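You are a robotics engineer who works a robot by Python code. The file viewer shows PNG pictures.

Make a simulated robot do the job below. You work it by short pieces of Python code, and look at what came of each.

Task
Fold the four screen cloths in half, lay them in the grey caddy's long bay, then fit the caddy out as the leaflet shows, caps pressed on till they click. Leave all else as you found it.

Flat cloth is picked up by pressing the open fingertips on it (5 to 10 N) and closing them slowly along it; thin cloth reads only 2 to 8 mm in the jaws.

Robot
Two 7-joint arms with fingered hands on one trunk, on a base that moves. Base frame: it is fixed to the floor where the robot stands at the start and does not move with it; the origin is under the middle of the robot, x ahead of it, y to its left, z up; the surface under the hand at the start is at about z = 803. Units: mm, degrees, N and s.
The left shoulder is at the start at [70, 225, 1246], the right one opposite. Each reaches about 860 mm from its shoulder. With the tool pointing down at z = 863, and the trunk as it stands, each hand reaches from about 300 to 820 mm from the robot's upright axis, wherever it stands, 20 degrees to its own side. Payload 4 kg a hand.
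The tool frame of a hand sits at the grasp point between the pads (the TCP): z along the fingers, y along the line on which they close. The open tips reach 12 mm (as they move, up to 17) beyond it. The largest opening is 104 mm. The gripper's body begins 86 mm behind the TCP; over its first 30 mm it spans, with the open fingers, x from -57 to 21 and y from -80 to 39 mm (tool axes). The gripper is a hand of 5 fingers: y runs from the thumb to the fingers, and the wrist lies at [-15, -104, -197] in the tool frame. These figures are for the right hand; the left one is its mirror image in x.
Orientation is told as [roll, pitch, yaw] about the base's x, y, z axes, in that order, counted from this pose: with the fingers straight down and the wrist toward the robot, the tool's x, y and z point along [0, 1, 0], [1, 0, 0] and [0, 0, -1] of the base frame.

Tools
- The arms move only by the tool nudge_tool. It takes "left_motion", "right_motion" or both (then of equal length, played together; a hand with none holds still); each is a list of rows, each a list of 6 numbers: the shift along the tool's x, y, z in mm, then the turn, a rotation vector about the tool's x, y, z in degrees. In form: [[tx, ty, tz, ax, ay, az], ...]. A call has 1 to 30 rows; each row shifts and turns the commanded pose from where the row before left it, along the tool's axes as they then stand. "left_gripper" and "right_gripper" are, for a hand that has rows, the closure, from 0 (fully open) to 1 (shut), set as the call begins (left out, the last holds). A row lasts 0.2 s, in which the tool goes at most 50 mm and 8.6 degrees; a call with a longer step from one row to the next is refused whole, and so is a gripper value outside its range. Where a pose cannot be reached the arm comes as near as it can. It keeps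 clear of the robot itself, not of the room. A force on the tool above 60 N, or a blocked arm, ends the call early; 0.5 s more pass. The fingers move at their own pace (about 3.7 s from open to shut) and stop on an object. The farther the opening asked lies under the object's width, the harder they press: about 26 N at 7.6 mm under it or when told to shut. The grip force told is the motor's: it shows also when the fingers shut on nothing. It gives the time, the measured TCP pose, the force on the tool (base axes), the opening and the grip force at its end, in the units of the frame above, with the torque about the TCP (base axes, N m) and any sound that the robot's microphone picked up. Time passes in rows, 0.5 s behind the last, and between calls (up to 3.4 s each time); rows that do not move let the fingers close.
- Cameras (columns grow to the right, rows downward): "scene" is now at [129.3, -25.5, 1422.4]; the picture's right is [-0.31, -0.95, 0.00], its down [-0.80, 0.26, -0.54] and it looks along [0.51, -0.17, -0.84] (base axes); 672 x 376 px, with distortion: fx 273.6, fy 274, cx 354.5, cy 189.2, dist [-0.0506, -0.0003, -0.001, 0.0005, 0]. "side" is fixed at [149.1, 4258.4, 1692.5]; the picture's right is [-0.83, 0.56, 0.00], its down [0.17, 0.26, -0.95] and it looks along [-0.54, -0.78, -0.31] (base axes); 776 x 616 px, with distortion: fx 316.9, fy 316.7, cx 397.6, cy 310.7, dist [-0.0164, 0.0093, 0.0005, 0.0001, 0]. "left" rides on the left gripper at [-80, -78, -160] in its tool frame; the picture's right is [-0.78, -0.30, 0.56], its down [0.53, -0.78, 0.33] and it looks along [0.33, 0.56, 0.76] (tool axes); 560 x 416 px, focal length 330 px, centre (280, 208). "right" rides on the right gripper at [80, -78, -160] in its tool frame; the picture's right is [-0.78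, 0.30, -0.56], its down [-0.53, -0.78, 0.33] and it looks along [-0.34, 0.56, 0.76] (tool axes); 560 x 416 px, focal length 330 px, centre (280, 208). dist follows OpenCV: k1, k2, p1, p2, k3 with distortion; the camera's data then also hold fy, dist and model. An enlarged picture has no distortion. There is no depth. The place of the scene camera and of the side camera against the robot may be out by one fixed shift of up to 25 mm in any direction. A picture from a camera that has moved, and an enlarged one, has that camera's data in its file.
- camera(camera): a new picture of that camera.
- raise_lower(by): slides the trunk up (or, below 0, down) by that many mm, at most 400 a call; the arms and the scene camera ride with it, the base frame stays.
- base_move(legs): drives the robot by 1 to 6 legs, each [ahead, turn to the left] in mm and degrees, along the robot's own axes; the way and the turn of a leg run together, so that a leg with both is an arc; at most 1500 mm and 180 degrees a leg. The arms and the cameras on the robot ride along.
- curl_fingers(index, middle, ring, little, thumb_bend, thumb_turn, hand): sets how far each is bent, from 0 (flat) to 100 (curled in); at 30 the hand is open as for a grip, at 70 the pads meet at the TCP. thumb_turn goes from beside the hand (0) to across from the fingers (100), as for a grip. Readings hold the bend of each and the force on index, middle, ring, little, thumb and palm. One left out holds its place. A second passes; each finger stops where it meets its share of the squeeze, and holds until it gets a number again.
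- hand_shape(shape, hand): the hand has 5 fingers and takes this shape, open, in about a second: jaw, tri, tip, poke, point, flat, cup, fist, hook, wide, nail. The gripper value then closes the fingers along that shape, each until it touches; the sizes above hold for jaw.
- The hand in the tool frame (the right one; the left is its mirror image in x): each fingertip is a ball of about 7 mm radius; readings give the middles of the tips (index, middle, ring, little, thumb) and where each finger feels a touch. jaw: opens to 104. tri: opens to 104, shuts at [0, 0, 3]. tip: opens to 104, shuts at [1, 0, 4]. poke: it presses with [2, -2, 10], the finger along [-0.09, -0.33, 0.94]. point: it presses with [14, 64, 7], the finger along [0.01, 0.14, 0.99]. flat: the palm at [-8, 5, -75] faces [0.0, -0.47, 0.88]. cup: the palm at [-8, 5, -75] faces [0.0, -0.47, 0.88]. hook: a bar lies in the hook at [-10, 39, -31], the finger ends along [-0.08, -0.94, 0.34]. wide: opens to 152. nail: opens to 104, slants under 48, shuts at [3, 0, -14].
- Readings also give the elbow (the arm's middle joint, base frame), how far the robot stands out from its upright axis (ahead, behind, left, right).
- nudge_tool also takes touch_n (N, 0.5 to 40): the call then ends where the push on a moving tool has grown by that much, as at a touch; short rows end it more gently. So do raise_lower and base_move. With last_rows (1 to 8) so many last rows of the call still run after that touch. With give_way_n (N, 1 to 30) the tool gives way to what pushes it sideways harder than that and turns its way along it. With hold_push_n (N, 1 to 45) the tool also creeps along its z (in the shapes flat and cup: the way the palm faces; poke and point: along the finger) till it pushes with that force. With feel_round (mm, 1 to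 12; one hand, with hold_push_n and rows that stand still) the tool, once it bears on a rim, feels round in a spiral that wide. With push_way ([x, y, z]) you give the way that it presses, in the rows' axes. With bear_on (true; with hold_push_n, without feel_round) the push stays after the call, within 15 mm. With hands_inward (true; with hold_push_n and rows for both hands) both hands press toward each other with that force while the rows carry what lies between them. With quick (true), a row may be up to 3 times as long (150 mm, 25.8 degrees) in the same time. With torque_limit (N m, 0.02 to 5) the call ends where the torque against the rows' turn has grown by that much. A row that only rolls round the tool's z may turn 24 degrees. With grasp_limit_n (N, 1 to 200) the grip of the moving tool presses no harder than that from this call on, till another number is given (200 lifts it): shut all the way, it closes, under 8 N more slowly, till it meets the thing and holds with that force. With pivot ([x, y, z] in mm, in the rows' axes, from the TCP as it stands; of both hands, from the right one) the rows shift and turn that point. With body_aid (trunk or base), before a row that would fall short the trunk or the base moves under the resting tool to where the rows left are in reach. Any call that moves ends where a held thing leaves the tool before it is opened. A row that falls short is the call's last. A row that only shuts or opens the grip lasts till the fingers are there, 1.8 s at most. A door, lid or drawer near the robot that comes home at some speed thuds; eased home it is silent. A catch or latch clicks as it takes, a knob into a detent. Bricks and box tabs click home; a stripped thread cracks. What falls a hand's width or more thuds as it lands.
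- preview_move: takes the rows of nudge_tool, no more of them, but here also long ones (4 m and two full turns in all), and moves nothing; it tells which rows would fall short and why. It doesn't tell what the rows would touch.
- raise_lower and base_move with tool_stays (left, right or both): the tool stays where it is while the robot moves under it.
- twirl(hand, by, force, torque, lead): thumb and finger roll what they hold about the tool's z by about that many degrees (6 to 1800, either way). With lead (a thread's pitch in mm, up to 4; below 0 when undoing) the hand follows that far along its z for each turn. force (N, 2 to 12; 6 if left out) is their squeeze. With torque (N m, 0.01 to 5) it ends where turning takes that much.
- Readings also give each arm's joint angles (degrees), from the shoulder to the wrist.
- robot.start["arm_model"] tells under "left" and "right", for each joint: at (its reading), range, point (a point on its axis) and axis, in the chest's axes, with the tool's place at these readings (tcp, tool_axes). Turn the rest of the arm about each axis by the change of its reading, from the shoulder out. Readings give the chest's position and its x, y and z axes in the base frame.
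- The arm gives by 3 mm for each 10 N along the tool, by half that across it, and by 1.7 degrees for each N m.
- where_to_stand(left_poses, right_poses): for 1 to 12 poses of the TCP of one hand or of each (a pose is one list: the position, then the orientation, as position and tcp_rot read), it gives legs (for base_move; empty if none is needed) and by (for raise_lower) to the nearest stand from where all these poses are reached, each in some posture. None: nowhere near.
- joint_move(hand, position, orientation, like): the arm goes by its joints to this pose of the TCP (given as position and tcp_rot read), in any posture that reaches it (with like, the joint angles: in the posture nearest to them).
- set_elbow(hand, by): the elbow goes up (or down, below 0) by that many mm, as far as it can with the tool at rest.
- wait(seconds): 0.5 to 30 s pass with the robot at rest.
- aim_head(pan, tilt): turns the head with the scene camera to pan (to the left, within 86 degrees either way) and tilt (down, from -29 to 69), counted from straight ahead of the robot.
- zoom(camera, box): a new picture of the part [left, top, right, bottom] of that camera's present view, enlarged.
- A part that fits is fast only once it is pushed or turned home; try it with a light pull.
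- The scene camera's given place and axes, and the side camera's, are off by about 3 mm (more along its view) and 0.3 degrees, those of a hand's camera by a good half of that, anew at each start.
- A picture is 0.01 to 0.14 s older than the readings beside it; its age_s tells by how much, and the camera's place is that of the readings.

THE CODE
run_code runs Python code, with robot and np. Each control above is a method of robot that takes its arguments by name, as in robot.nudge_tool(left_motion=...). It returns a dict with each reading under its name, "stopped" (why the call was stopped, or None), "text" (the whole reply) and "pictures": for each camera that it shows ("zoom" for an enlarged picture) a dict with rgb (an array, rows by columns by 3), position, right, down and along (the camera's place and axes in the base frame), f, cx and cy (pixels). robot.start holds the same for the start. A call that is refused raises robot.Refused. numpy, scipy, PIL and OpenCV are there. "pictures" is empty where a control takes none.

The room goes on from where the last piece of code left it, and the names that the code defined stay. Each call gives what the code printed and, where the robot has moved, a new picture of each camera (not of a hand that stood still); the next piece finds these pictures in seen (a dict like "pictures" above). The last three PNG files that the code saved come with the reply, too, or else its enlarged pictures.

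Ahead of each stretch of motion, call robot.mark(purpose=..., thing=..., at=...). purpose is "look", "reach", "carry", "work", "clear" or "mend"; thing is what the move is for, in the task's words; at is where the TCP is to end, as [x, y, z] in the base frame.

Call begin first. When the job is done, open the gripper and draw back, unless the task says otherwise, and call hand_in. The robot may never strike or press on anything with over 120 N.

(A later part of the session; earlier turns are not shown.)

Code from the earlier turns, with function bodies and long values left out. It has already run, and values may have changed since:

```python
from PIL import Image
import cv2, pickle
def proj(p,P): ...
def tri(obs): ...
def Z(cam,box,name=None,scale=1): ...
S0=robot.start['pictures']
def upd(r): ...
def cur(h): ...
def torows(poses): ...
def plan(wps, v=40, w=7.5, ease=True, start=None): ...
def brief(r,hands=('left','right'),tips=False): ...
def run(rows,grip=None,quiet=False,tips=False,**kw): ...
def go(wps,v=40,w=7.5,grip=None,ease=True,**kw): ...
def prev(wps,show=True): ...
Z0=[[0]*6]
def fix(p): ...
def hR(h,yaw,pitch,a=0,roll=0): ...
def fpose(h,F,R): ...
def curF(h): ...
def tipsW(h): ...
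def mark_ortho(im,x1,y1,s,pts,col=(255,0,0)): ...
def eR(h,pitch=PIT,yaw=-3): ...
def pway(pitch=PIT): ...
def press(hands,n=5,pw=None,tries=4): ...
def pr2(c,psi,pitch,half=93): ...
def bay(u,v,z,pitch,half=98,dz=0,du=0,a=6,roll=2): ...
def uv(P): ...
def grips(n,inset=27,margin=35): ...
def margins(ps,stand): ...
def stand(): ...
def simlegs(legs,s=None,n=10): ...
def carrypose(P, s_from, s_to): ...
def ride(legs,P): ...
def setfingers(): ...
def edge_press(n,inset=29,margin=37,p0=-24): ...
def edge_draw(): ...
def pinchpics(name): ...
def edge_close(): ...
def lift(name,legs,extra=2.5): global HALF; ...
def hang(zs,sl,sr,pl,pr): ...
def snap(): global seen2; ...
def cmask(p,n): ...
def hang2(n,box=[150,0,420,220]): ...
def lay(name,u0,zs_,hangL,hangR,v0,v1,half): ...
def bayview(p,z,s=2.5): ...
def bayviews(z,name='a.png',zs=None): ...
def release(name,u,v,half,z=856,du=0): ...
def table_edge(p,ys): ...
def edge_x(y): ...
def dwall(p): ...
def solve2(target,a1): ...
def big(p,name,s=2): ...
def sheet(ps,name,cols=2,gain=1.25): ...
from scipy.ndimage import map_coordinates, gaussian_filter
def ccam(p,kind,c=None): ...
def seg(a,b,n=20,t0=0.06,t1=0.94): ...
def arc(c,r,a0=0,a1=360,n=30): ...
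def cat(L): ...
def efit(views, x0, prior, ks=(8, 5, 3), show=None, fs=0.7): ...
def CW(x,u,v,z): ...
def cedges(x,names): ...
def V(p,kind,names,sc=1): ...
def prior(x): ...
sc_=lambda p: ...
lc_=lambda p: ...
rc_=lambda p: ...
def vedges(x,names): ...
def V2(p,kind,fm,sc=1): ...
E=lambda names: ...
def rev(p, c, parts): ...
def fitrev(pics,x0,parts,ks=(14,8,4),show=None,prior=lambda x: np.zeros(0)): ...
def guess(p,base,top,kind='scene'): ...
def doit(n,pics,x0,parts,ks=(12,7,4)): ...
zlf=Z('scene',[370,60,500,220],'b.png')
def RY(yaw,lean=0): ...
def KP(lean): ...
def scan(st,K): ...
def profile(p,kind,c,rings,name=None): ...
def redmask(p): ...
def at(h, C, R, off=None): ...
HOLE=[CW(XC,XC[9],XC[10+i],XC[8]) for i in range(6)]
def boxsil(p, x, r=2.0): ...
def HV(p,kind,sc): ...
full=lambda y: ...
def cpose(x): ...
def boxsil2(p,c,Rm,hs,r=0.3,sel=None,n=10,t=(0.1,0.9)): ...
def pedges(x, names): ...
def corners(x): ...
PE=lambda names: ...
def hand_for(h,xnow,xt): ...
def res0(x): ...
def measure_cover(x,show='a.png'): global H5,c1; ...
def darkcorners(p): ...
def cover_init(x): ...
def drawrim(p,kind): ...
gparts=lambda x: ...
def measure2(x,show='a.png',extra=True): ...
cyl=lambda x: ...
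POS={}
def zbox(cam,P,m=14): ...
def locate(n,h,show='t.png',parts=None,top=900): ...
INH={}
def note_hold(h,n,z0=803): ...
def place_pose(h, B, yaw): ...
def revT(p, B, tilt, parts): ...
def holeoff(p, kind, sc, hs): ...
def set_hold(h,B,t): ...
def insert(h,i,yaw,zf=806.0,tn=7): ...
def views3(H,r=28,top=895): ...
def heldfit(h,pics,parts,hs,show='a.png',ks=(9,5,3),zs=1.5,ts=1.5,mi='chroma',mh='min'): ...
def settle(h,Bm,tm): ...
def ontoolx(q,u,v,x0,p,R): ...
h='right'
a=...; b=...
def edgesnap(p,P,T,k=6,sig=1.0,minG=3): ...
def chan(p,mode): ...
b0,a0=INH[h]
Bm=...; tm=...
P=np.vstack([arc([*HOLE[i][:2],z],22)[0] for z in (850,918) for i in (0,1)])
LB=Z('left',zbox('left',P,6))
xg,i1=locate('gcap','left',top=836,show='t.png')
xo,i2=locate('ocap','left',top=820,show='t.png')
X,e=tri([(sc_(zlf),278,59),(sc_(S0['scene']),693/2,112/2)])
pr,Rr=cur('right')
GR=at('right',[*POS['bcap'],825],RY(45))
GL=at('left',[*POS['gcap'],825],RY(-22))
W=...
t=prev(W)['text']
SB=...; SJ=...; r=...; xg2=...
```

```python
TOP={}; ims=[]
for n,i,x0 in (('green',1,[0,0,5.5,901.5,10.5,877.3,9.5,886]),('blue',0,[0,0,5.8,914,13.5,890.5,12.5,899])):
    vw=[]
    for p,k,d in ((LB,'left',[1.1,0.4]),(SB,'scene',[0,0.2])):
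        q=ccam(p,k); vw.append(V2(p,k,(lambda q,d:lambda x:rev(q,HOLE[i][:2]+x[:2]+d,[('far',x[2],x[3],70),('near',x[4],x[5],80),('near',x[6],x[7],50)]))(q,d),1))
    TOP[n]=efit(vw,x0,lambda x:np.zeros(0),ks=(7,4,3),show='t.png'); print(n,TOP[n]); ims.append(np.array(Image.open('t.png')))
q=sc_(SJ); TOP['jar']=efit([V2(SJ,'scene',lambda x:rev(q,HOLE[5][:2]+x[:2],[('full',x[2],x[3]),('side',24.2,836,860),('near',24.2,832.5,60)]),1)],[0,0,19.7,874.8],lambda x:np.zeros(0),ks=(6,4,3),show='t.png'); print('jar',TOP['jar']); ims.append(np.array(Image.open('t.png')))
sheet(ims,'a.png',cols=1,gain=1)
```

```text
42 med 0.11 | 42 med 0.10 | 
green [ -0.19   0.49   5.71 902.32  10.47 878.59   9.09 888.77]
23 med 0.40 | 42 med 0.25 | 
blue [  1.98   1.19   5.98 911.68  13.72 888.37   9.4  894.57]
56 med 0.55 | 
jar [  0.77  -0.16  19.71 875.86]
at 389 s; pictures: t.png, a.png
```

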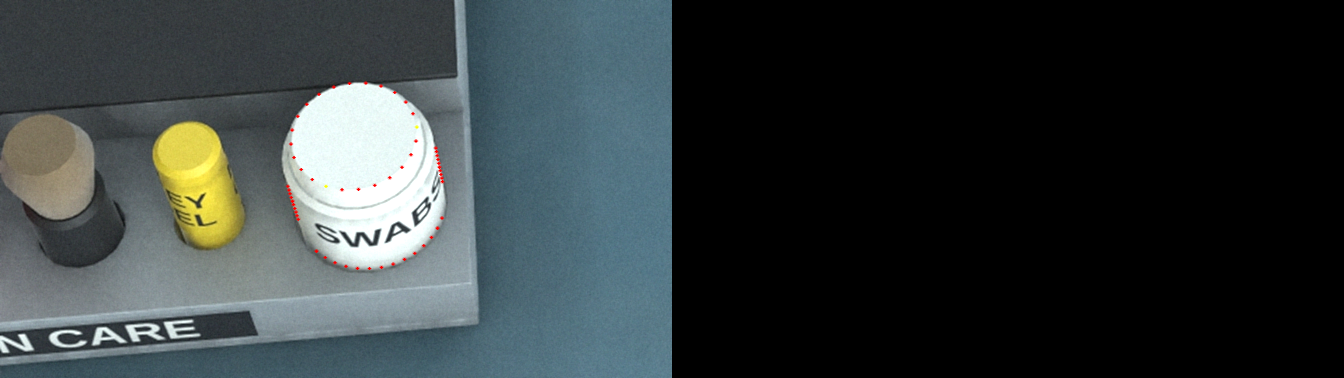

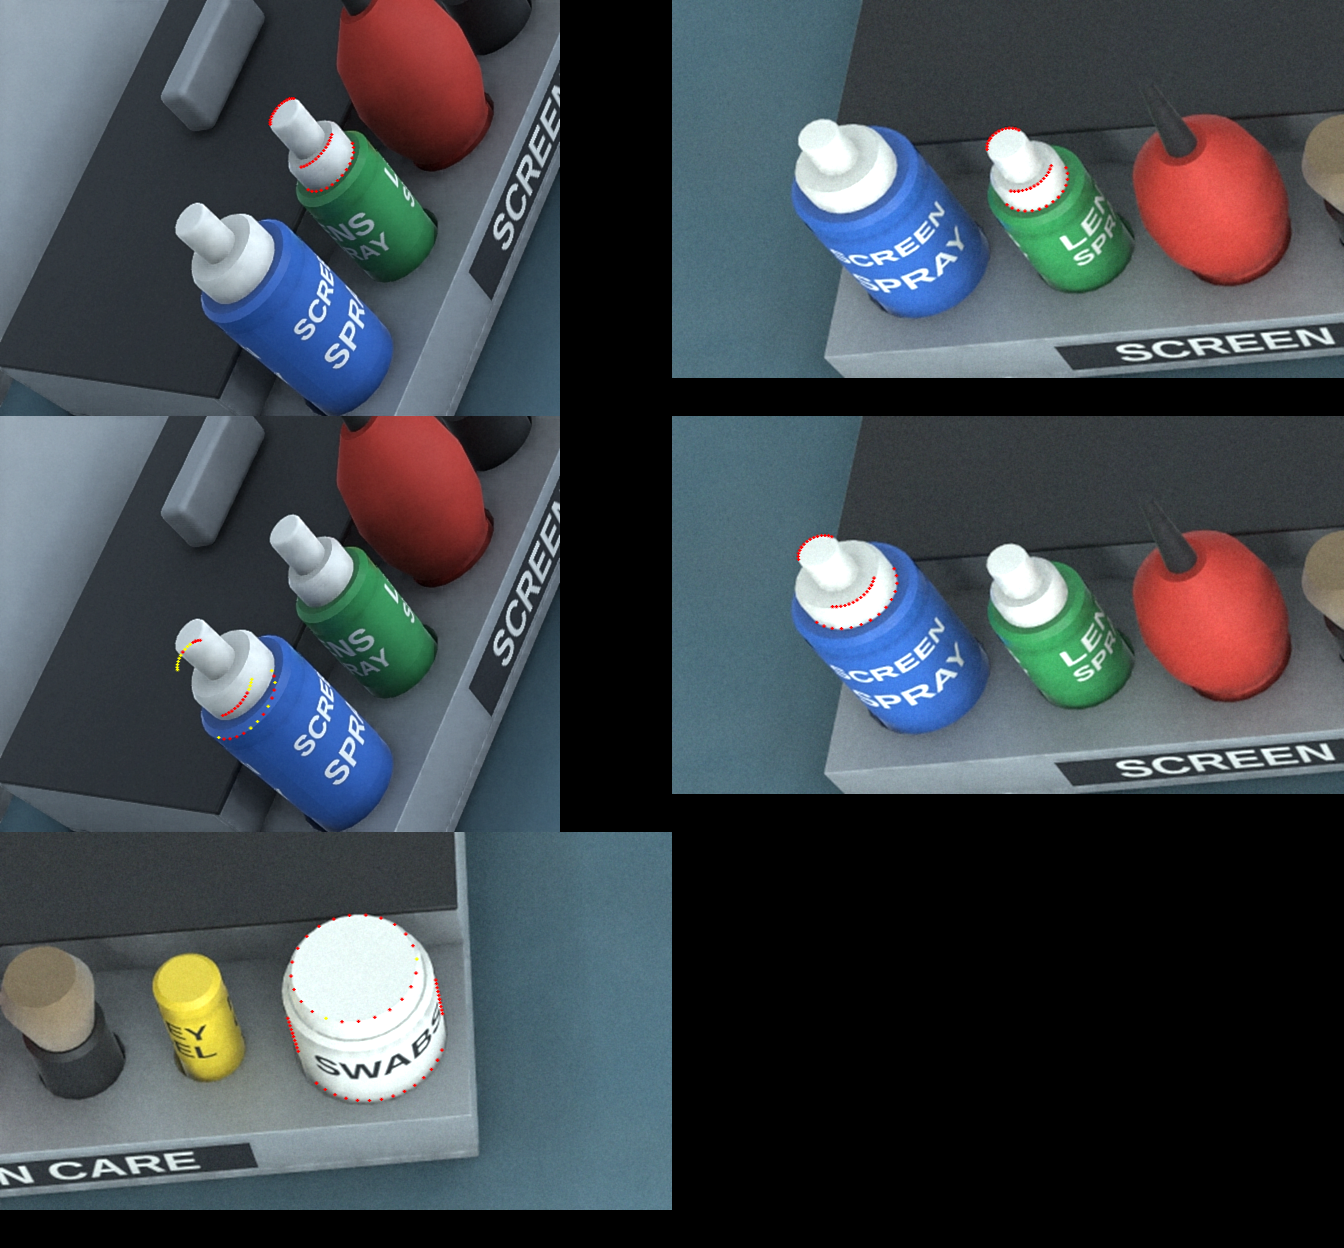

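```python
X,e=tri([(lc_(LB),192,219),(sc_(SB),146,135)]); print('blue nozzle',X,e,X[:2]-HOLE[0][:2])
vw=[]
for p,k,d in ((LB,'left',[1.1,0.4]),(SB,'scene',[0,0.2])):
    q=ccam(p,k); vw.append(V2(p,k,(lambda q,d:lambda x:rev(q,HOLE[0][:2]+x[:2]+d,[('far',x[2],x[3],70),('near',x[4],x[5],80),('near',x[6],x[7],50)]))(q,d),1))
TOP['blue']=efit(vw,[*(X[:2]-HOLE[0][:2]),5.8,X[2],13.6,X[2]-23.7,12.2,X[2]-13.5],lambda x:np.zeros(0),ks=(7,4,3),show='b.png'); print(TOP['blue'])
h='left'; POS['gcap']=xg2
r=run({h:Z0},grip=0.875,tips=True); note_hold(h,'gcap'); print(INH[h])
T=HOLE[1][:2]+TOP['green'][:2]; c=POS['gcap']
if r['left_finger forces'][4]>10 and min(r['left_finger forces'][:2])>2:
    W={h:[place_pose(h,[c[0]+3,c[1]-4,850],-22),place_pose(h,[522,275,910],-25),place_pose(h,[575,192,926],-29),place_pose(h,[T[0]-2,T[1],920],-30),place_pose(h,[T[0],T[1],906],-30),place_pose(h,[T[0],T[1],893],-30)]}
    t=prev(W)['text']
    if 'every row' in t:
        robot.mark(purpose='carry',thing='green cap',at=[float(v) for v in place_pose(h,[T[0],T[1],879],-30)[0]])
        r=go(W,v=22,tips=True); P=np.vstack([arc([*T,z],22)[0] for z in (860,930)]); a=Z('left',zbox('left',P)); b=Z('scene',zbox('scene',P,6)); sheet([a,b],'a.png',gain=1.2)
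```

```text
blue nozzle [612.54 229.8  917.32] [0.0, 0.0] [-1.75 -1.52]
41 med 0.10 | 42 med 0.19 | 
[ -1.95  -1.75   5.67 917.75  13.51 894.09  12.13 904.23]
t 389.6 stopped: None
  left [489.8, 362.3, 828.7] [-0.1, 0.0, -22.2] F [-0.3, 0.4, 1.5] w 18.0 gf 22.0 ff [13.4, 7.3, 0.1, 0.0, 21.0, 0.0]
    tips [[-5.5, 18.1, 3.9], [12.1, 16.7, 3.9], [27.1, 11.5, 0.0], [43.2, 12.6, -11.6], [-1.3, -15.3, 1.7]] q [-2.1, 39.5, -4.9, 92.6, 58.0, -54.1, -32.1] elb [91.0, 386.0, 1059.0]
  > left joints allow a turn about the tool's z of: [160.0, -120.0]
  > stops so far: 1
(array([ 2.57,  0.5 , 25.7 ]), array([-0.,  0., -1.]))
every row is in reach
left fingertips at the last pose, as now bent (base frame): [[622.0, 164.0, 914.0], [630.0, 180.0, 914.0], [632.0, 196.0, 918.0], [642.0, 209.0, 930.0], [596.0, 185.0, 916.0]]
t 393.4 stopped: None
  left [609.2, 178.5, 917.2] [0.1, 0.3, -29.7] F [1.4, -0.2, 0.6] w 17.6 gf 16.1 ff [9.3, 5.3, 0.0, 0.0, 14.2, 0.1]
    tips [[-6.8, 16.7, 4.3], [9.8, 17.2, 3.8], [27.1, 11.5, 0.0], [43.2, 12.6, -11.6], [-0.7, -16.3, 4.0]] q [24.4, 23.6, -25.4, 94.4, 39.7, -70.4, -12.6] elb [235.0, 323.0, 1044.0]
  > left joints allow a turn about the tool's z of: [160.0, -100.0]
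  > stops so far: 1
at 393 s; pictures: scene, left, side, b.png, a.png
```

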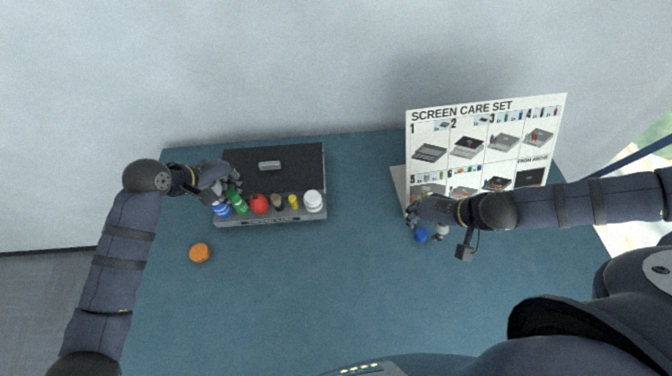

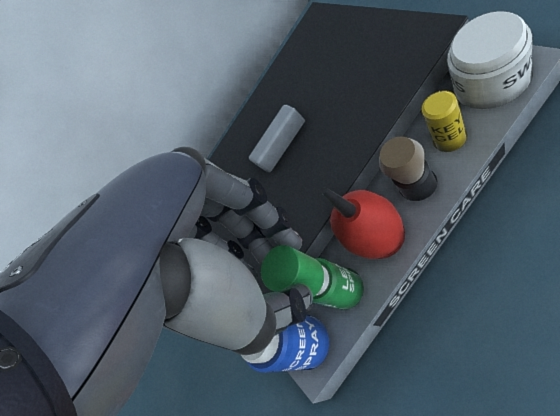

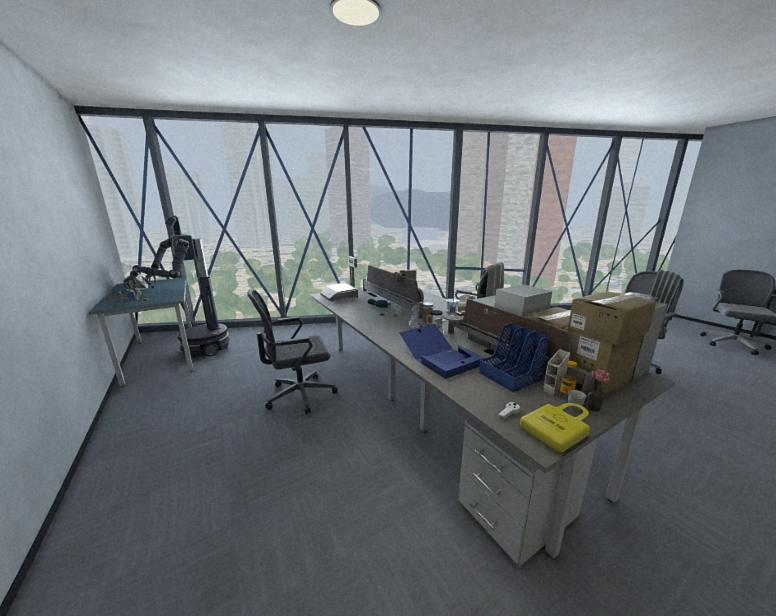

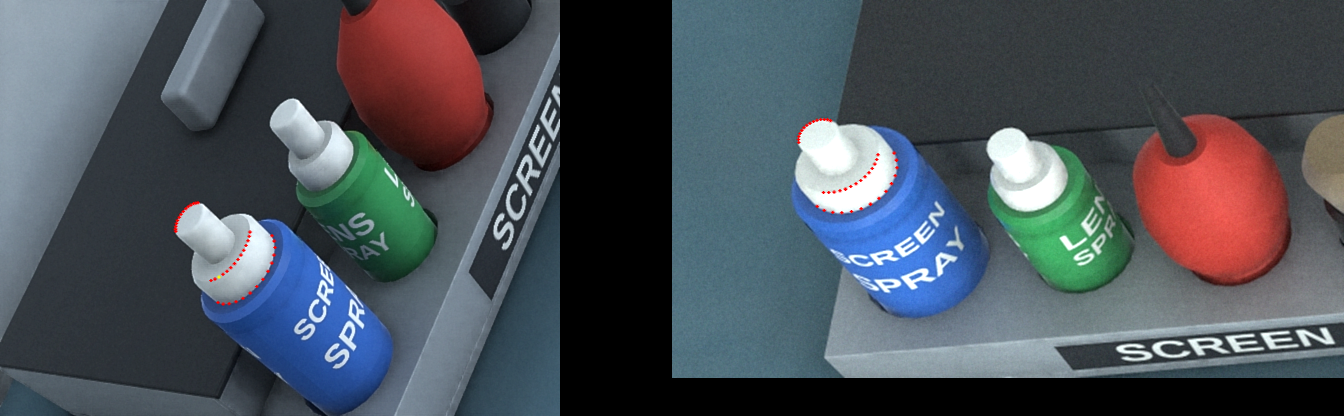

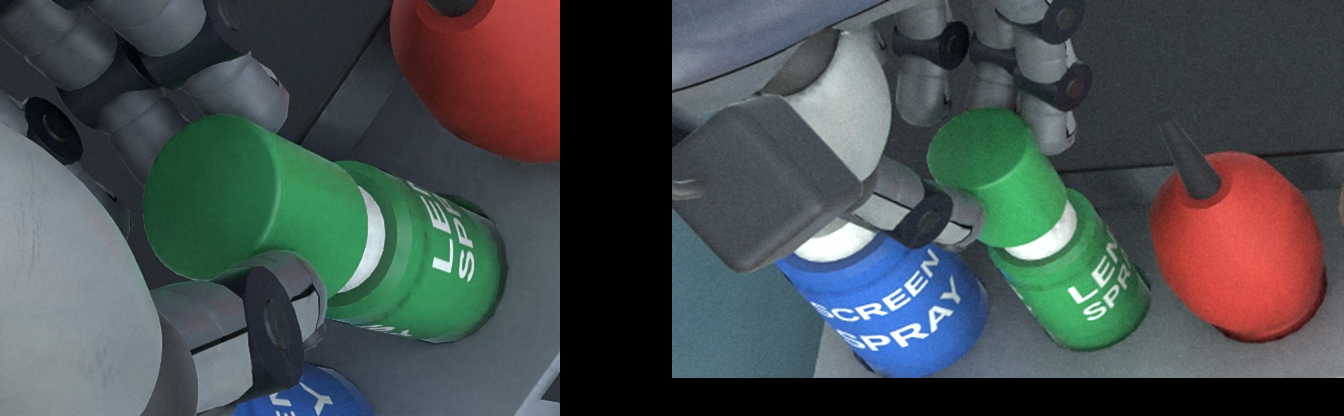

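```python
def capfit(h,pics,capparts,tparts,T,show='a.png',ks=(8,5,3),zs=0.7,ts=1.5,mt='none',mi='none'):
    p,R=cur(h); b,a=INH[h]; B=p+R@b; w=R@a; t0=np.degrees([-w[1],w[0]]); vw=[]; vs=[]
    for k,(pic,kind,sc) in enumerate(pics):
        q=ccam(pic,kind); tp=tparts[k] if isinstance(tparts,tuple) else tparts; pk=capparts[k] if isinstance(capparts,tuple) else capparts
        v=V2(chan(pic,mt),kind,(lambda q,tp:lambda x:rev(q,T+x,tp))(q,tp),sc); d=efit([v],[0,0],lambda x:x/3,ks=(ks[0]+3,)+tuple(ks))
        vb=V2(chan(pic,mi),kind,(lambda q,pk,d:lambda x:revT(q,x[:3]+[d[0],d[1],0],x[3:5],pk))(q,pk,d),sc); vw.append(vb); vs.append(v[1](d))
        x1=efit([vb],[*B,*t0],lambda x:np.array([(x[2]-B[2])/0.05,*((x[3:5]-t0)/ts)]),ks=(ks[0]+3,)+tuple(ks)); print(' ',kind,'target shift',d,'cap off',x1[:2]-T,'tilt',x1[3:])
    x=efit(vw,[*B,*t0],lambda x:np.array([(x[2]-B[2])/zs,*((x[3:5]-t0)/ts)]),ks=(ks[0]+3,)+tuple(ks)); ims=[]
    for (fp,fm,sc),hv,pc in zip(vw,vs,pics):
        q=fp(0); im=np.ascontiguousarray(np.clip(pc[0]['rgb']*1.2,0,255).astype(np.uint8))
        for P_,col in ((fm(x)[0],(255,0,0)),(hv[0],(255,255,0))):
            for a_,b_ in proj(q,P_): cv2.circle(im,(int(a_*4),int(b_*4)),5,col,-1,cv2.LINE_AA,2)
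        ims.append(im)
    sheet(ims,show,gain=1); print('  cap base',x[:3],'vs reckoned',x[:3]-B,'off target',x[:2]-T,'tilt',x[3:]); return x[:3],x[3:]
cp=[('arc',13.4,0,-25,75),('side',13.4,2,27,(1,)),('far',13.1,30,70)]
Bm,tm=capfit('left',[(a,'left',1.2),(b,'scene',1)],(cp,[('near',13.4,0,55),('side',13.4,2,27,(1,)),('far',13.1,30,75)]),[('near',10.5,878.6,50)],T,mt='bright',mi='chroma')
```

```text
left target shift [1.39 0.11] cap off [-0.5   0.43] tilt [0.9  1.05]
  scene target shift [0.16 0.02] cap off [-0.09  1.41] tilt [ 1.5  -0.14]
  cap base [609.08 180.05 894.4 ] vs reckoned [-1.73 -0.53  2.89] off target [-1.75  0.27] tilt [ 2.03 -1.64]
at 393 s; pictures: a.png
```

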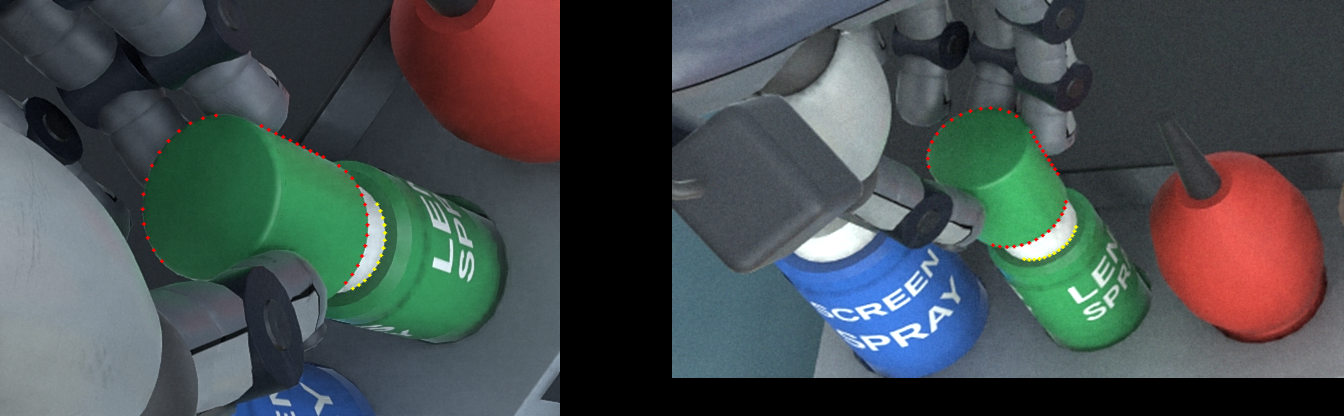

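```python
h='left'; settle(h,np.array([T[0]-1.0,T[1]+0.6,0]),np.array([1.0,-0.3]))
robot.mark(purpose='work',thing='green cap',at=[float(v) for v in place_pose(h,[T[0],T[1],878],-30)[0]])
def lower(h,T,yaw,zs,tn=10,grip=None):
    rows=torows([cur(h)]+[place_pose(h,[T[0],T[1],q],yaw) for q in zs])
    r=run({h:rows},grip=grip,touch_n=tn,tips=True); p,R=cur(h); print('base now',p+R@INH[h][0]); return r
r=lower(h,T,-30,[891,890,887.5,885,882.5,880,878,876.5],tn=10,grip=0.92)
a=Z('left',zbox('left',P)); b=Z('scene',zbox('scene',P,6)); sheet([a,b],'a.png',gain=1.2)
```

```text
t 395.3 stopped: None
  left [611.2, 177.5, 904.0] [-0.8, -0.2, -30.2] F [0.8, -2.3, 3.4] w 15.8 gf 25.0 ff [16.3, 9.0, 0.1, 0.0, 23.4, 0.0]
    tips [[-4.9, 17.1, 4.6], [12.3, 15.5, 3.8], [27.1, 9.8, 0.5], [42.7, 11.6, -13.7], [-0.8, -14.3, 2.1]] q [23.9, 23.3, -25.4, 92.0, 40.9, -68.0, -14.6] elb [234.0, 321.0, 1043.0]
  > left joints allow a turn about the tool's z of: [140.0, -100.0]
  > stops so far: 1
base now [611.84 178.92 878.28]
at 395 s; pictures: scene, left, side, a.png
```

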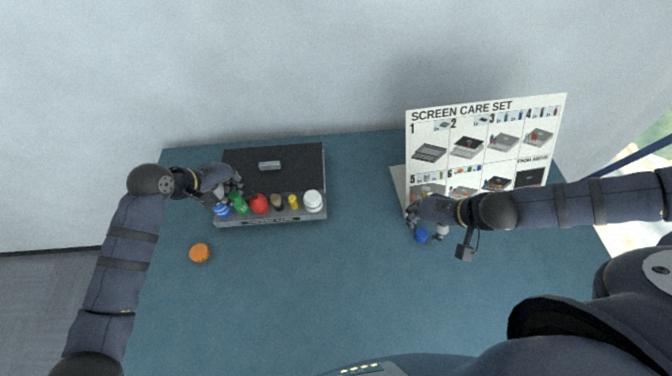

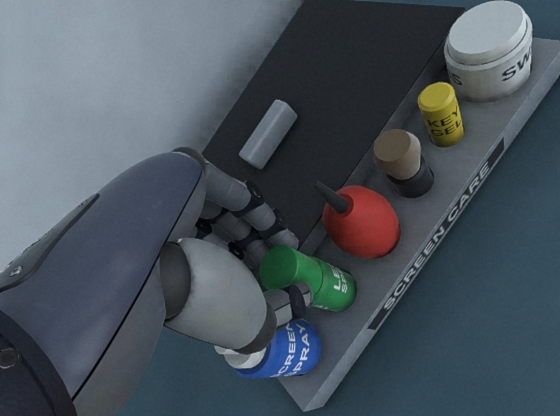

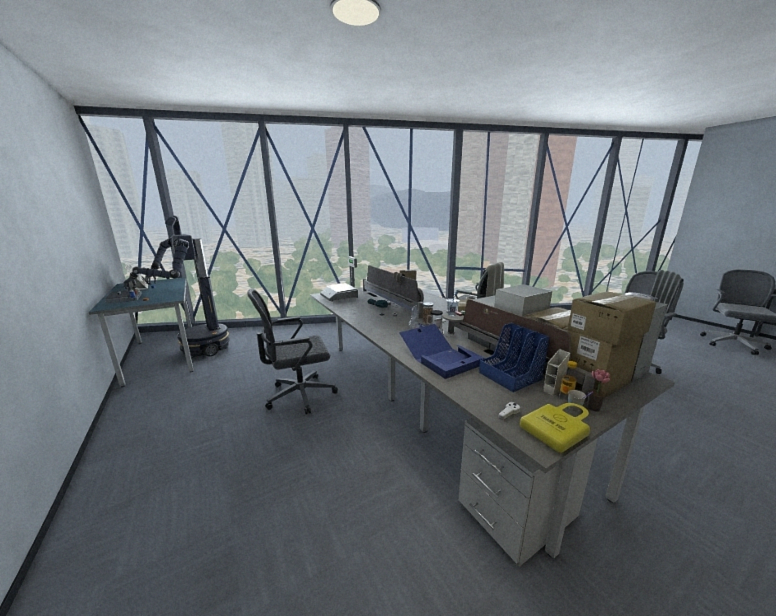

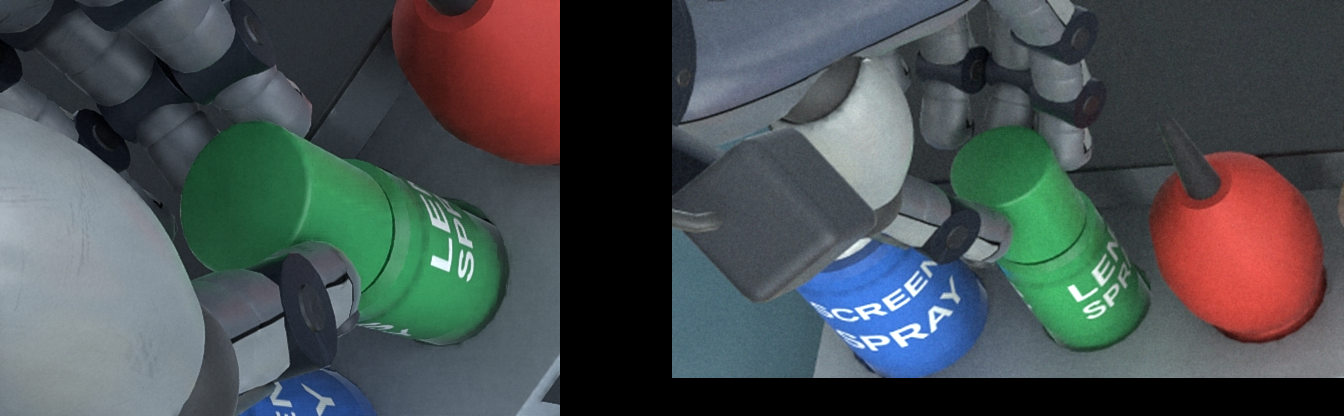

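```python
r=run({h:Z0*6},hold_push_n=20,tips=True); print(r['text']); p,R=cur(h); print('base now',p+R@INH[h][0])
a=Z('left',zbox('left',P)); b=Z('scene',zbox('scene',P,6)); sheet([a,b],'a.png',gain=1.2)
```

```text
t 396.9 stopped: None
  left [612.0, 177.3, 901.0] [-0.6, -1.0, -30.1] F [0.0, -0.6, 20.3] w 16.2 gf 26.1 ff [15.7, 10.1, 0.0, 0.1, 28.9, 0.0]
    tips [[-8.0, 17.6, 3.8], [11.1, 16.2, 2.8], [27.1, 9.8, 0.5], [42.7, 11.6, -13.7], [-0.8, -14.3, 2.1]] q [23.6, 23.1, -25.4, 91.3, 40.8, -66.6, -15.2] elb [232.0, 320.0, 1041.0]
  > left joints allow a turn about the tool's z of: [120.0, -90.0]
  > heard: snap
  > stops so far: 1
time: 396.9
left_position: [612.0, 177.3, 901.0]
left_tcp_rot: [-0.6, -1.0, -30.1]
left_force: [0.0, -0.6, 20.3]
left_mean force: [-0.11, -0.95, 14.74]
left_moment: [0.17, 0.27, 0.2]
left_grip_width: 16.2
left_finger_force: 26.1
left_shape: jaw
left_bend: [62.0, 64.0, 68.0, 68.0, 63.0, 100.0]
left_finger forces: [15.7, 10.1, 0.0, 0.1, 28.9, 0.0]
left_fingertips: [[-8.0, 17.6, 3.8], [11.1, 16.2, 2.8], [27.1, 9.8, 0.5], [42.7, 11.6, -13.7], [-0.8, -14.3, 2.1]]
left_touch: [[-5.8, 12.8, 3.1], [8.7, 13.6, 3.1], -, -, [-1.2, -11.7, 2.0]]
left_joint angles: [23.6, 23.1, -25.4, 91.3, 40.8, -66.6, -15.2]
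left_elbow: [232.0, 320.0, 1041.0]
right_position: [466.2, -282.4, 858.6]
right_tcp_rot: [0.0, -0.1, 44.8]
right_force: [1.2, -1.6, 0.8]
right_mean force: [1.26, -1.63, 0.7]
right_moment: [0.03, 0.11, -0.02]
right_grip_width: 47.5
right_finger_force: 0.0
right_shape: jaw
right_bend: [52.0, 52.0, 52.0, 52.0, 52.0, 100.0]
right_finger forces: [0.0, 0.0, 0.1, 0.1, 0.0, 0.0]
right_fingertips: [[6.0, 30.8, 3.8], [-10.6, 31.0, 4.0], [-27.0, 31.3, -0.1], [-42.4, 32.9, -12.1], [0.3, -32.4, 3.2]]
right_joint angles: [46.9, 78.6, -99.4, 119.6, 15.4, -20.4, 49.3]
right_elbow: [288.0, -574.0, 1255.0]
left joints allow a turn about the tool's z of: [120.0, -90.0]
trunk travel left (down, up): [-810.0, 130.0]
robot x, y, heading: [77.0, -51.5, 8.7]
stands out: [620.0, 270.0, 420.0, 610.0]
chest position: [75.1, -55.7, 1315.3]
chest axes: [[0.9884, 0.1518, 0.0022], [-0.1518, 0.9884, 0.0003], [-0.0022, -0.0007, 1.0]]
head pan, tilt: [-17.9, 57.2]
heard: snap
stops so far: 1
base now [612.99 178.61 875.28]
at 397 s; pictures: scene, left, side, a.png
```

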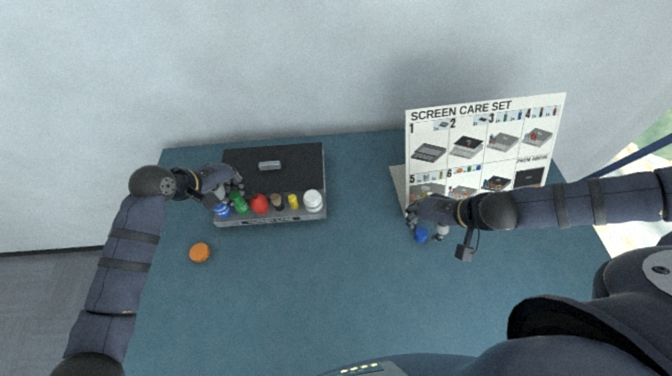

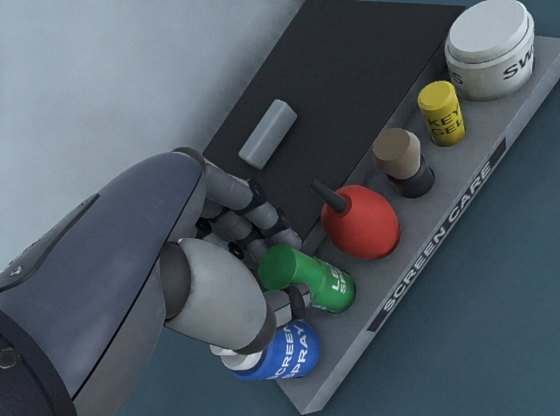

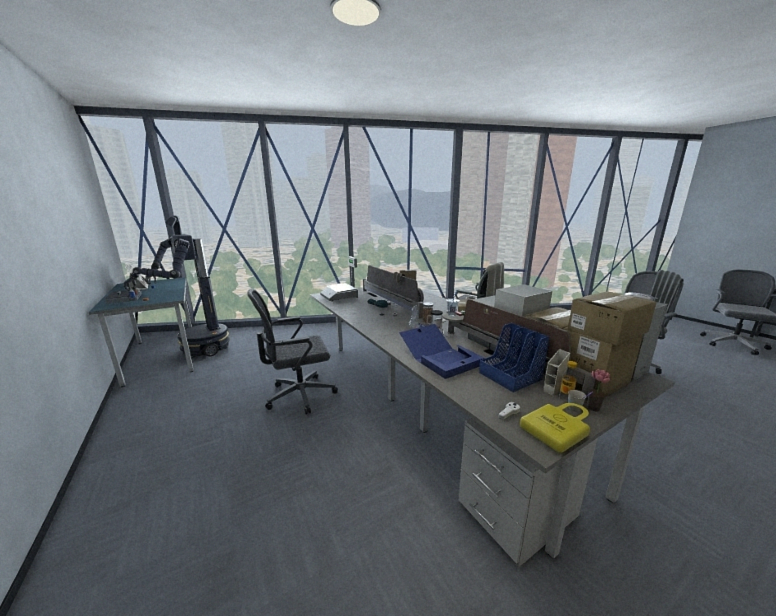

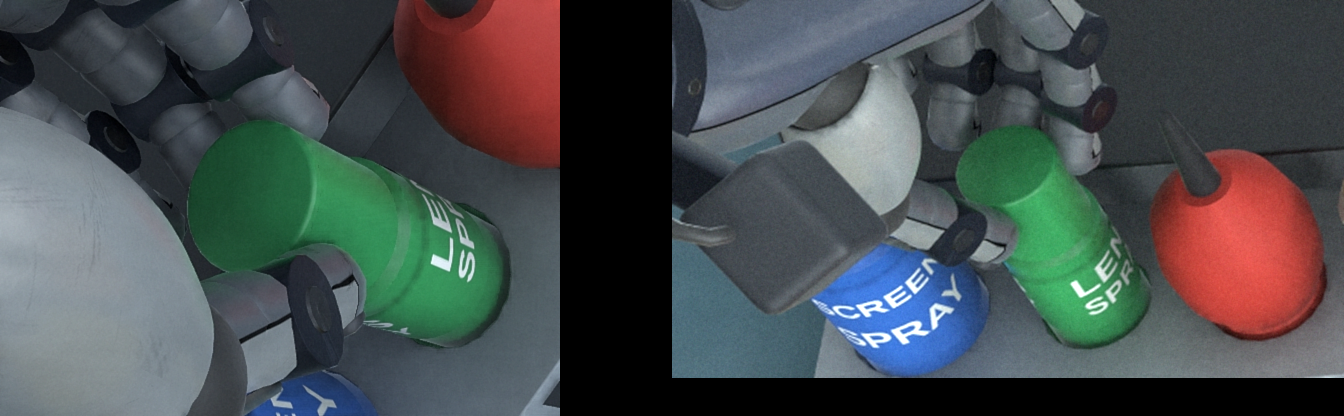

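```python
def up(h,d,n=3): return (cur(h)[1].T@np.array([0,0,d/n])).tolist()+[0,0,0]
r=upd(robot.wait(seconds=0.5)); brief(r,[h]); F=r['left_force'][2]
d=0.3*max(0,F-1)+4; r=run({h:[up(h,d,3)]*3},tips=True); p,R=cur(h); print('base now',p+R@INH[h][0])
a2=Z('left',zbox('left',P)); b2=Z('scene',zbox('scene',P,6)); sheet([a,b,a2,b2],'a.png',gain=1.2)
```

```text
t 397.4 stopped: None
  left [612.0, 177.3, 901.0] [-0.6, -1.0, -30.1] F [0.0, -0.7, 20.2] w 16.2 gf 25.9 ff [15.6, 10.2, 0.0, 0.0, 28.9, 0.0]
  > stops so far: 1
t 398.2 stopped: None
  left [611.7, 176.8, 902.4] [-0.8, -0.4, -30.1] F [0.1, -1.7, 7.1] w 15.8 gf 26.2 ff [15.3, 9.1, 0.1, 0.0, 25.4, 0.0]
    tips [[-8.0, 17.6, 3.8], [11.0, 15.8, 3.8], [27.1, 9.8, 0.5], [42.7, 11.6, -13.7], [-0.8, -14.3, 2.1]] q [23.8, 23.2, -25.4, 91.9, 40.7, -67.6, -14.5] elb [233.0, 320.0, 1042.0]
  > left joints allow a turn about the tool's z of: [130.0, -100.0]
  > stops so far: 1
base now [612.41 178.17 876.68]
at 398 s; pictures: scene, side, a.png
```

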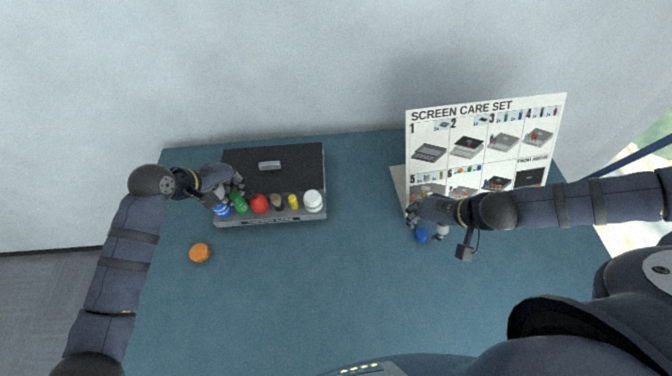

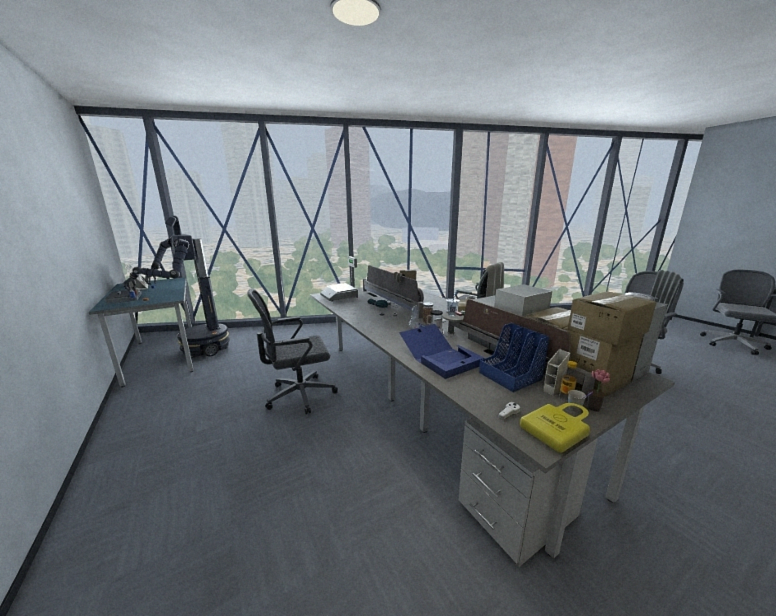

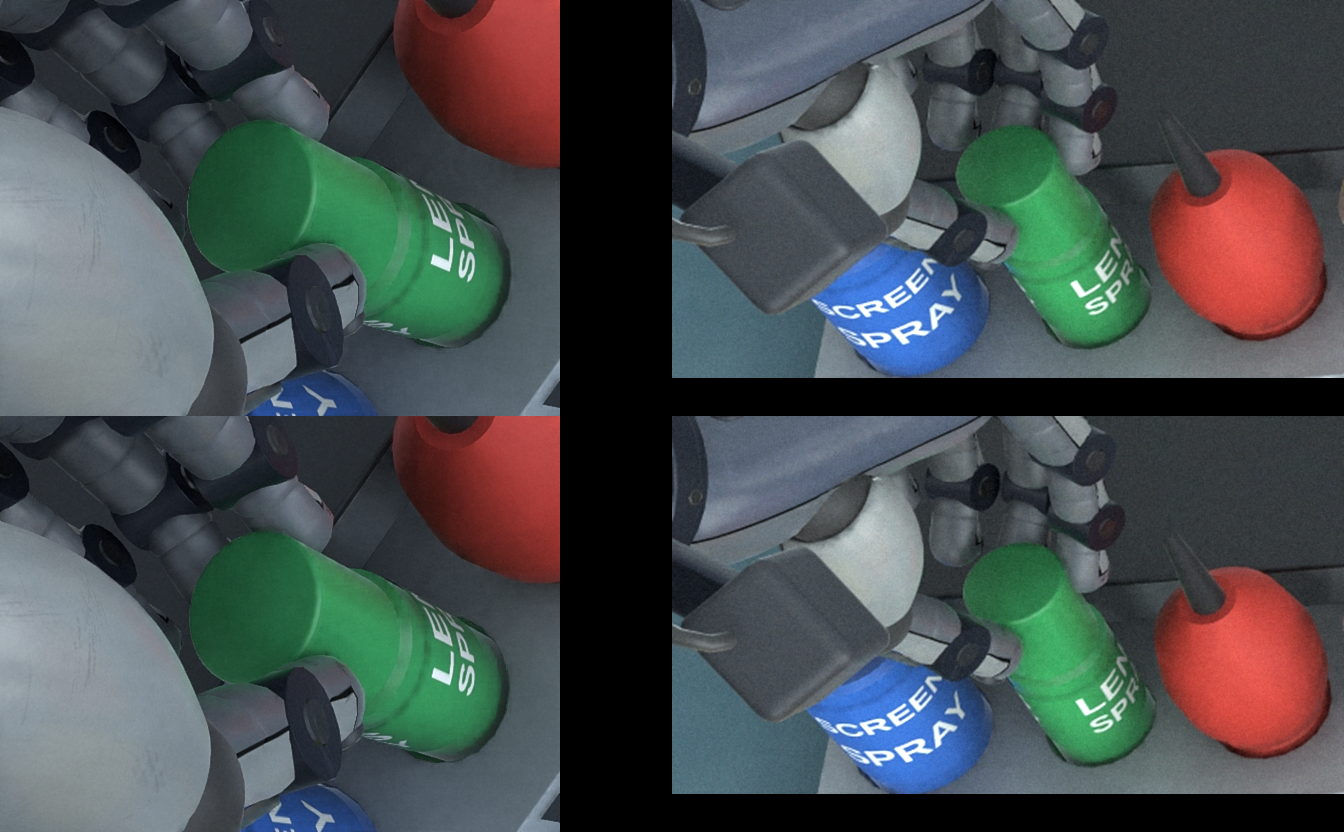

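```python
r=run({h:[up(h,8.5,3)]*3},tips=True); p,R=cur(h); print('base now',p+R@INH[h][0])
a3=Z('left',zbox('left',P)); b3=Z('scene',zbox('scene',P,6)); sheet([a2,b2,a3,b3],'a.png',gain=1.2)
```

```text
t 399.1 stopped: None
  left [611.2, 177.7, 907.6] [-0.9, 0.0, -30.1] F [1.0, -0.8, 0.5] w 15.5 gf 24.9 ff [14.6, 9.3, 0.1, 0.0, 23.6, 0.0]
    tips [[-8.0, 17.6, 3.8], [11.1, 17.2, 3.5], [27.1, 9.8, 0.5], [42.7, 11.6, -13.7], [0.6, -14.3, 2.0]] q [24.2, 23.4, -25.4, 92.4, 40.9, -68.7, -14.0] elb [235.0, 321.0, 1043.0]
  > left joints allow a turn about the tool's z of: [150.0, -100.0]
  > stops so far: 1
base now [611.74 179.12 881.87]
at 399 s; pictures: scene, left, side, a.png
```

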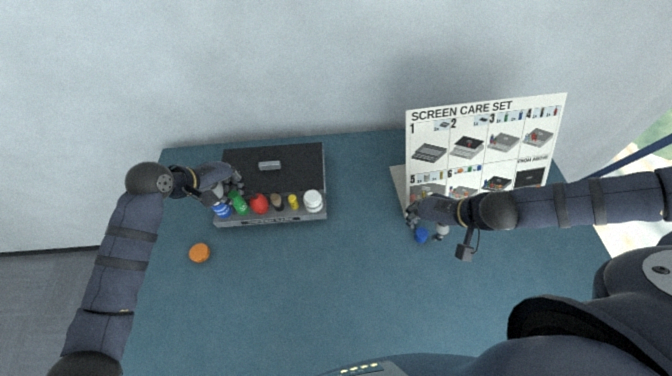

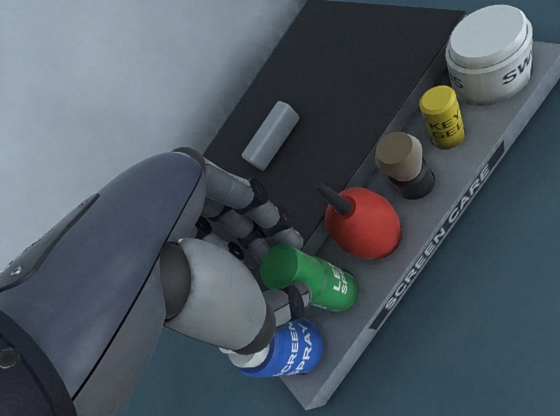

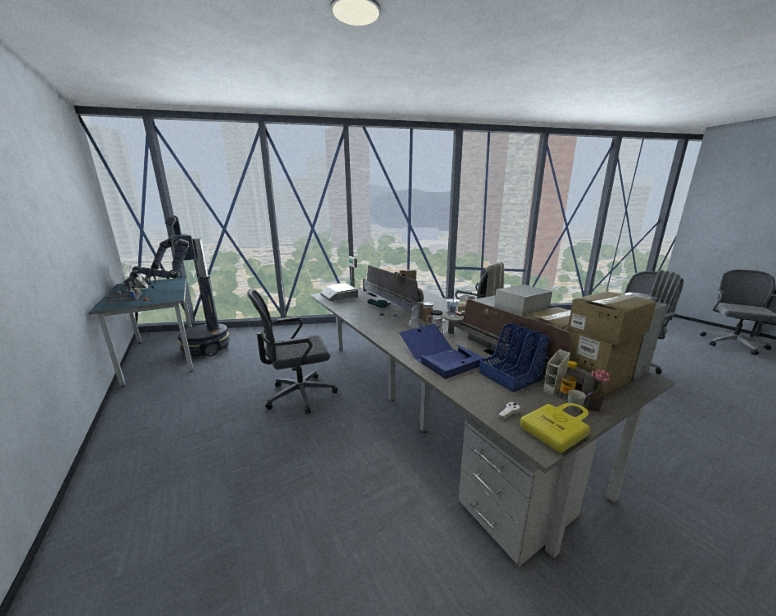

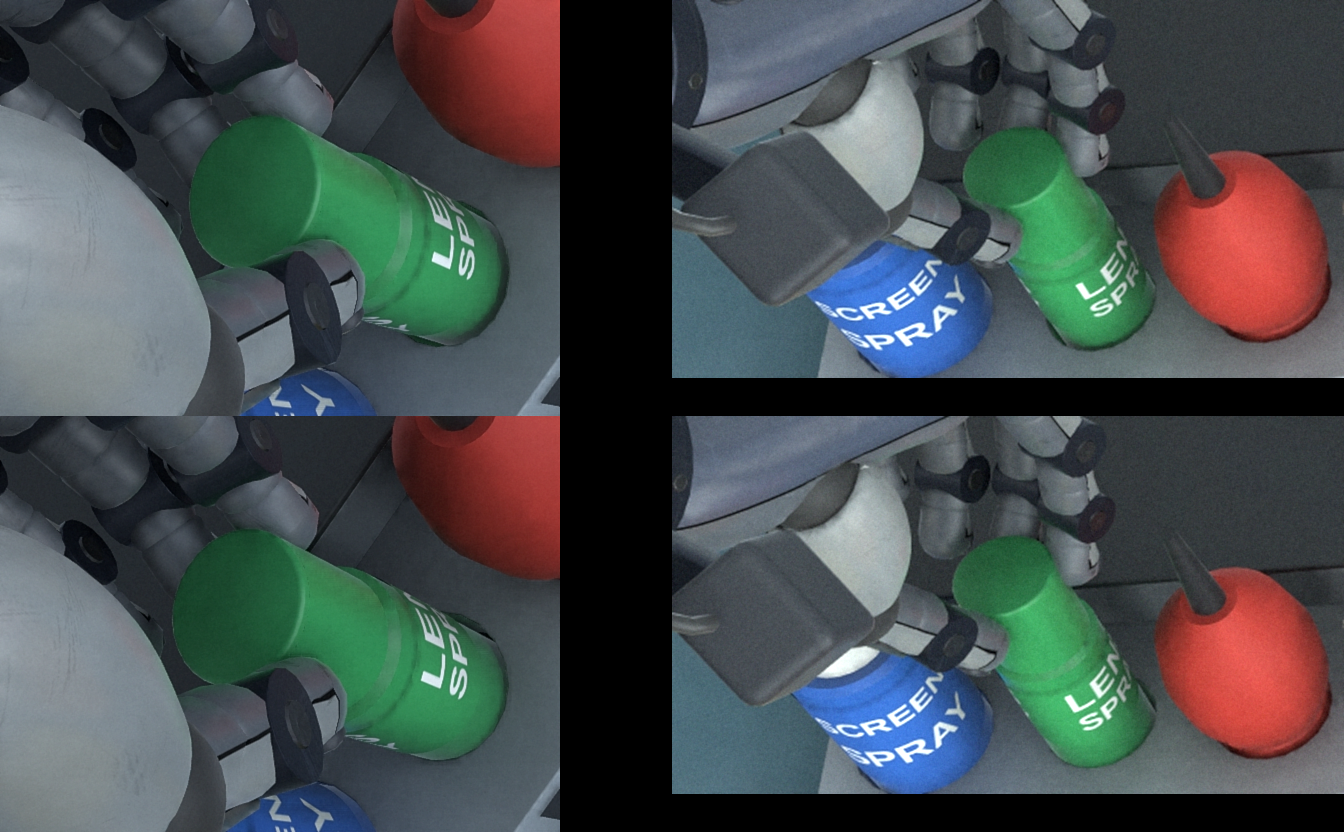

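```python
r=run({h:[up(h,-4.8,2)]*2},quiet=True); print(r['left_position'],r['left_force'])
pl,Rl=cur('left'); G=at('left',[*POS['ocap'],811.6],RY(-20))
W={'left':[(pl+[0,0,12],Rl),(pl+[-3,0,36],Rl),((555,225,935),RY(-26)),(G[0]+[2,-6,62],G[1]),(G[0]+[0,0,22],G[1])]}
t=prev(W)['text']
if 'every row' in t:
    robot.mark(purpose='clear',thing='green cap',at=[float(v) for v in pl+[-3,0,36]])
    run({h:Z0},grip=0.69,quiet=True)
    robot.mark(purpose='reach',thing='orange cap',at=[float(v) for v in G[0]])
    rows=plan(W,v=24)['left']; run({h:rows[:3]},quiet=True); r=run({h:rows[3:]},grip=0.41,tips=True)
    xo,i1=locate('ocap','left',top=820,show='t.png'); SB=Z('scene',[195,180,275,225]); sheet([i1,SB],'a.png',gain=1)
```

```text
[610.9, 177.6, 903.3] [1.2, -1.2, 0.8]
every row is in reach
left fingertips at the last pose, as now bent (base frame): [[529.0, 283.0, 832.0], [534.0, 300.0, 833.0], [533.0, 318.0, 837.0], [540.0, 332.0, 850.0], [500.0, 299.0, 835.0]]
t 404.8 stopped: None
  left [514.9, 295.6, 836.2] [-0.2, -0.1, -20.0] F [-0.9, 0.1, -0.6] w 59.8 gf 0.1 ff [0.1, 0.0, 0.1, 0.1, 0.1, 0.0]
    tips [[-6.5, 36.8, 3.9], [10.9, 38.6, 4.4], [27.1, 38.4, 0.1], [42.0, 41.6, -13.3], [0.5, -39.3, 3.1]] q [1.8, 35.4, -12.7, 97.8, 45.3, -55.1, -17.1] elb [112.0, 368.0, 1045.0]
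  > left joints allow a turn about the tool's z of: [170.0, -100.0]
  > stops so far: 1
48 med 0.26 | 
ocap left [514.86 297.47] [-0.1  -0.34]
at 405 s; pictures: scene, left, side, t.png, a.png
```

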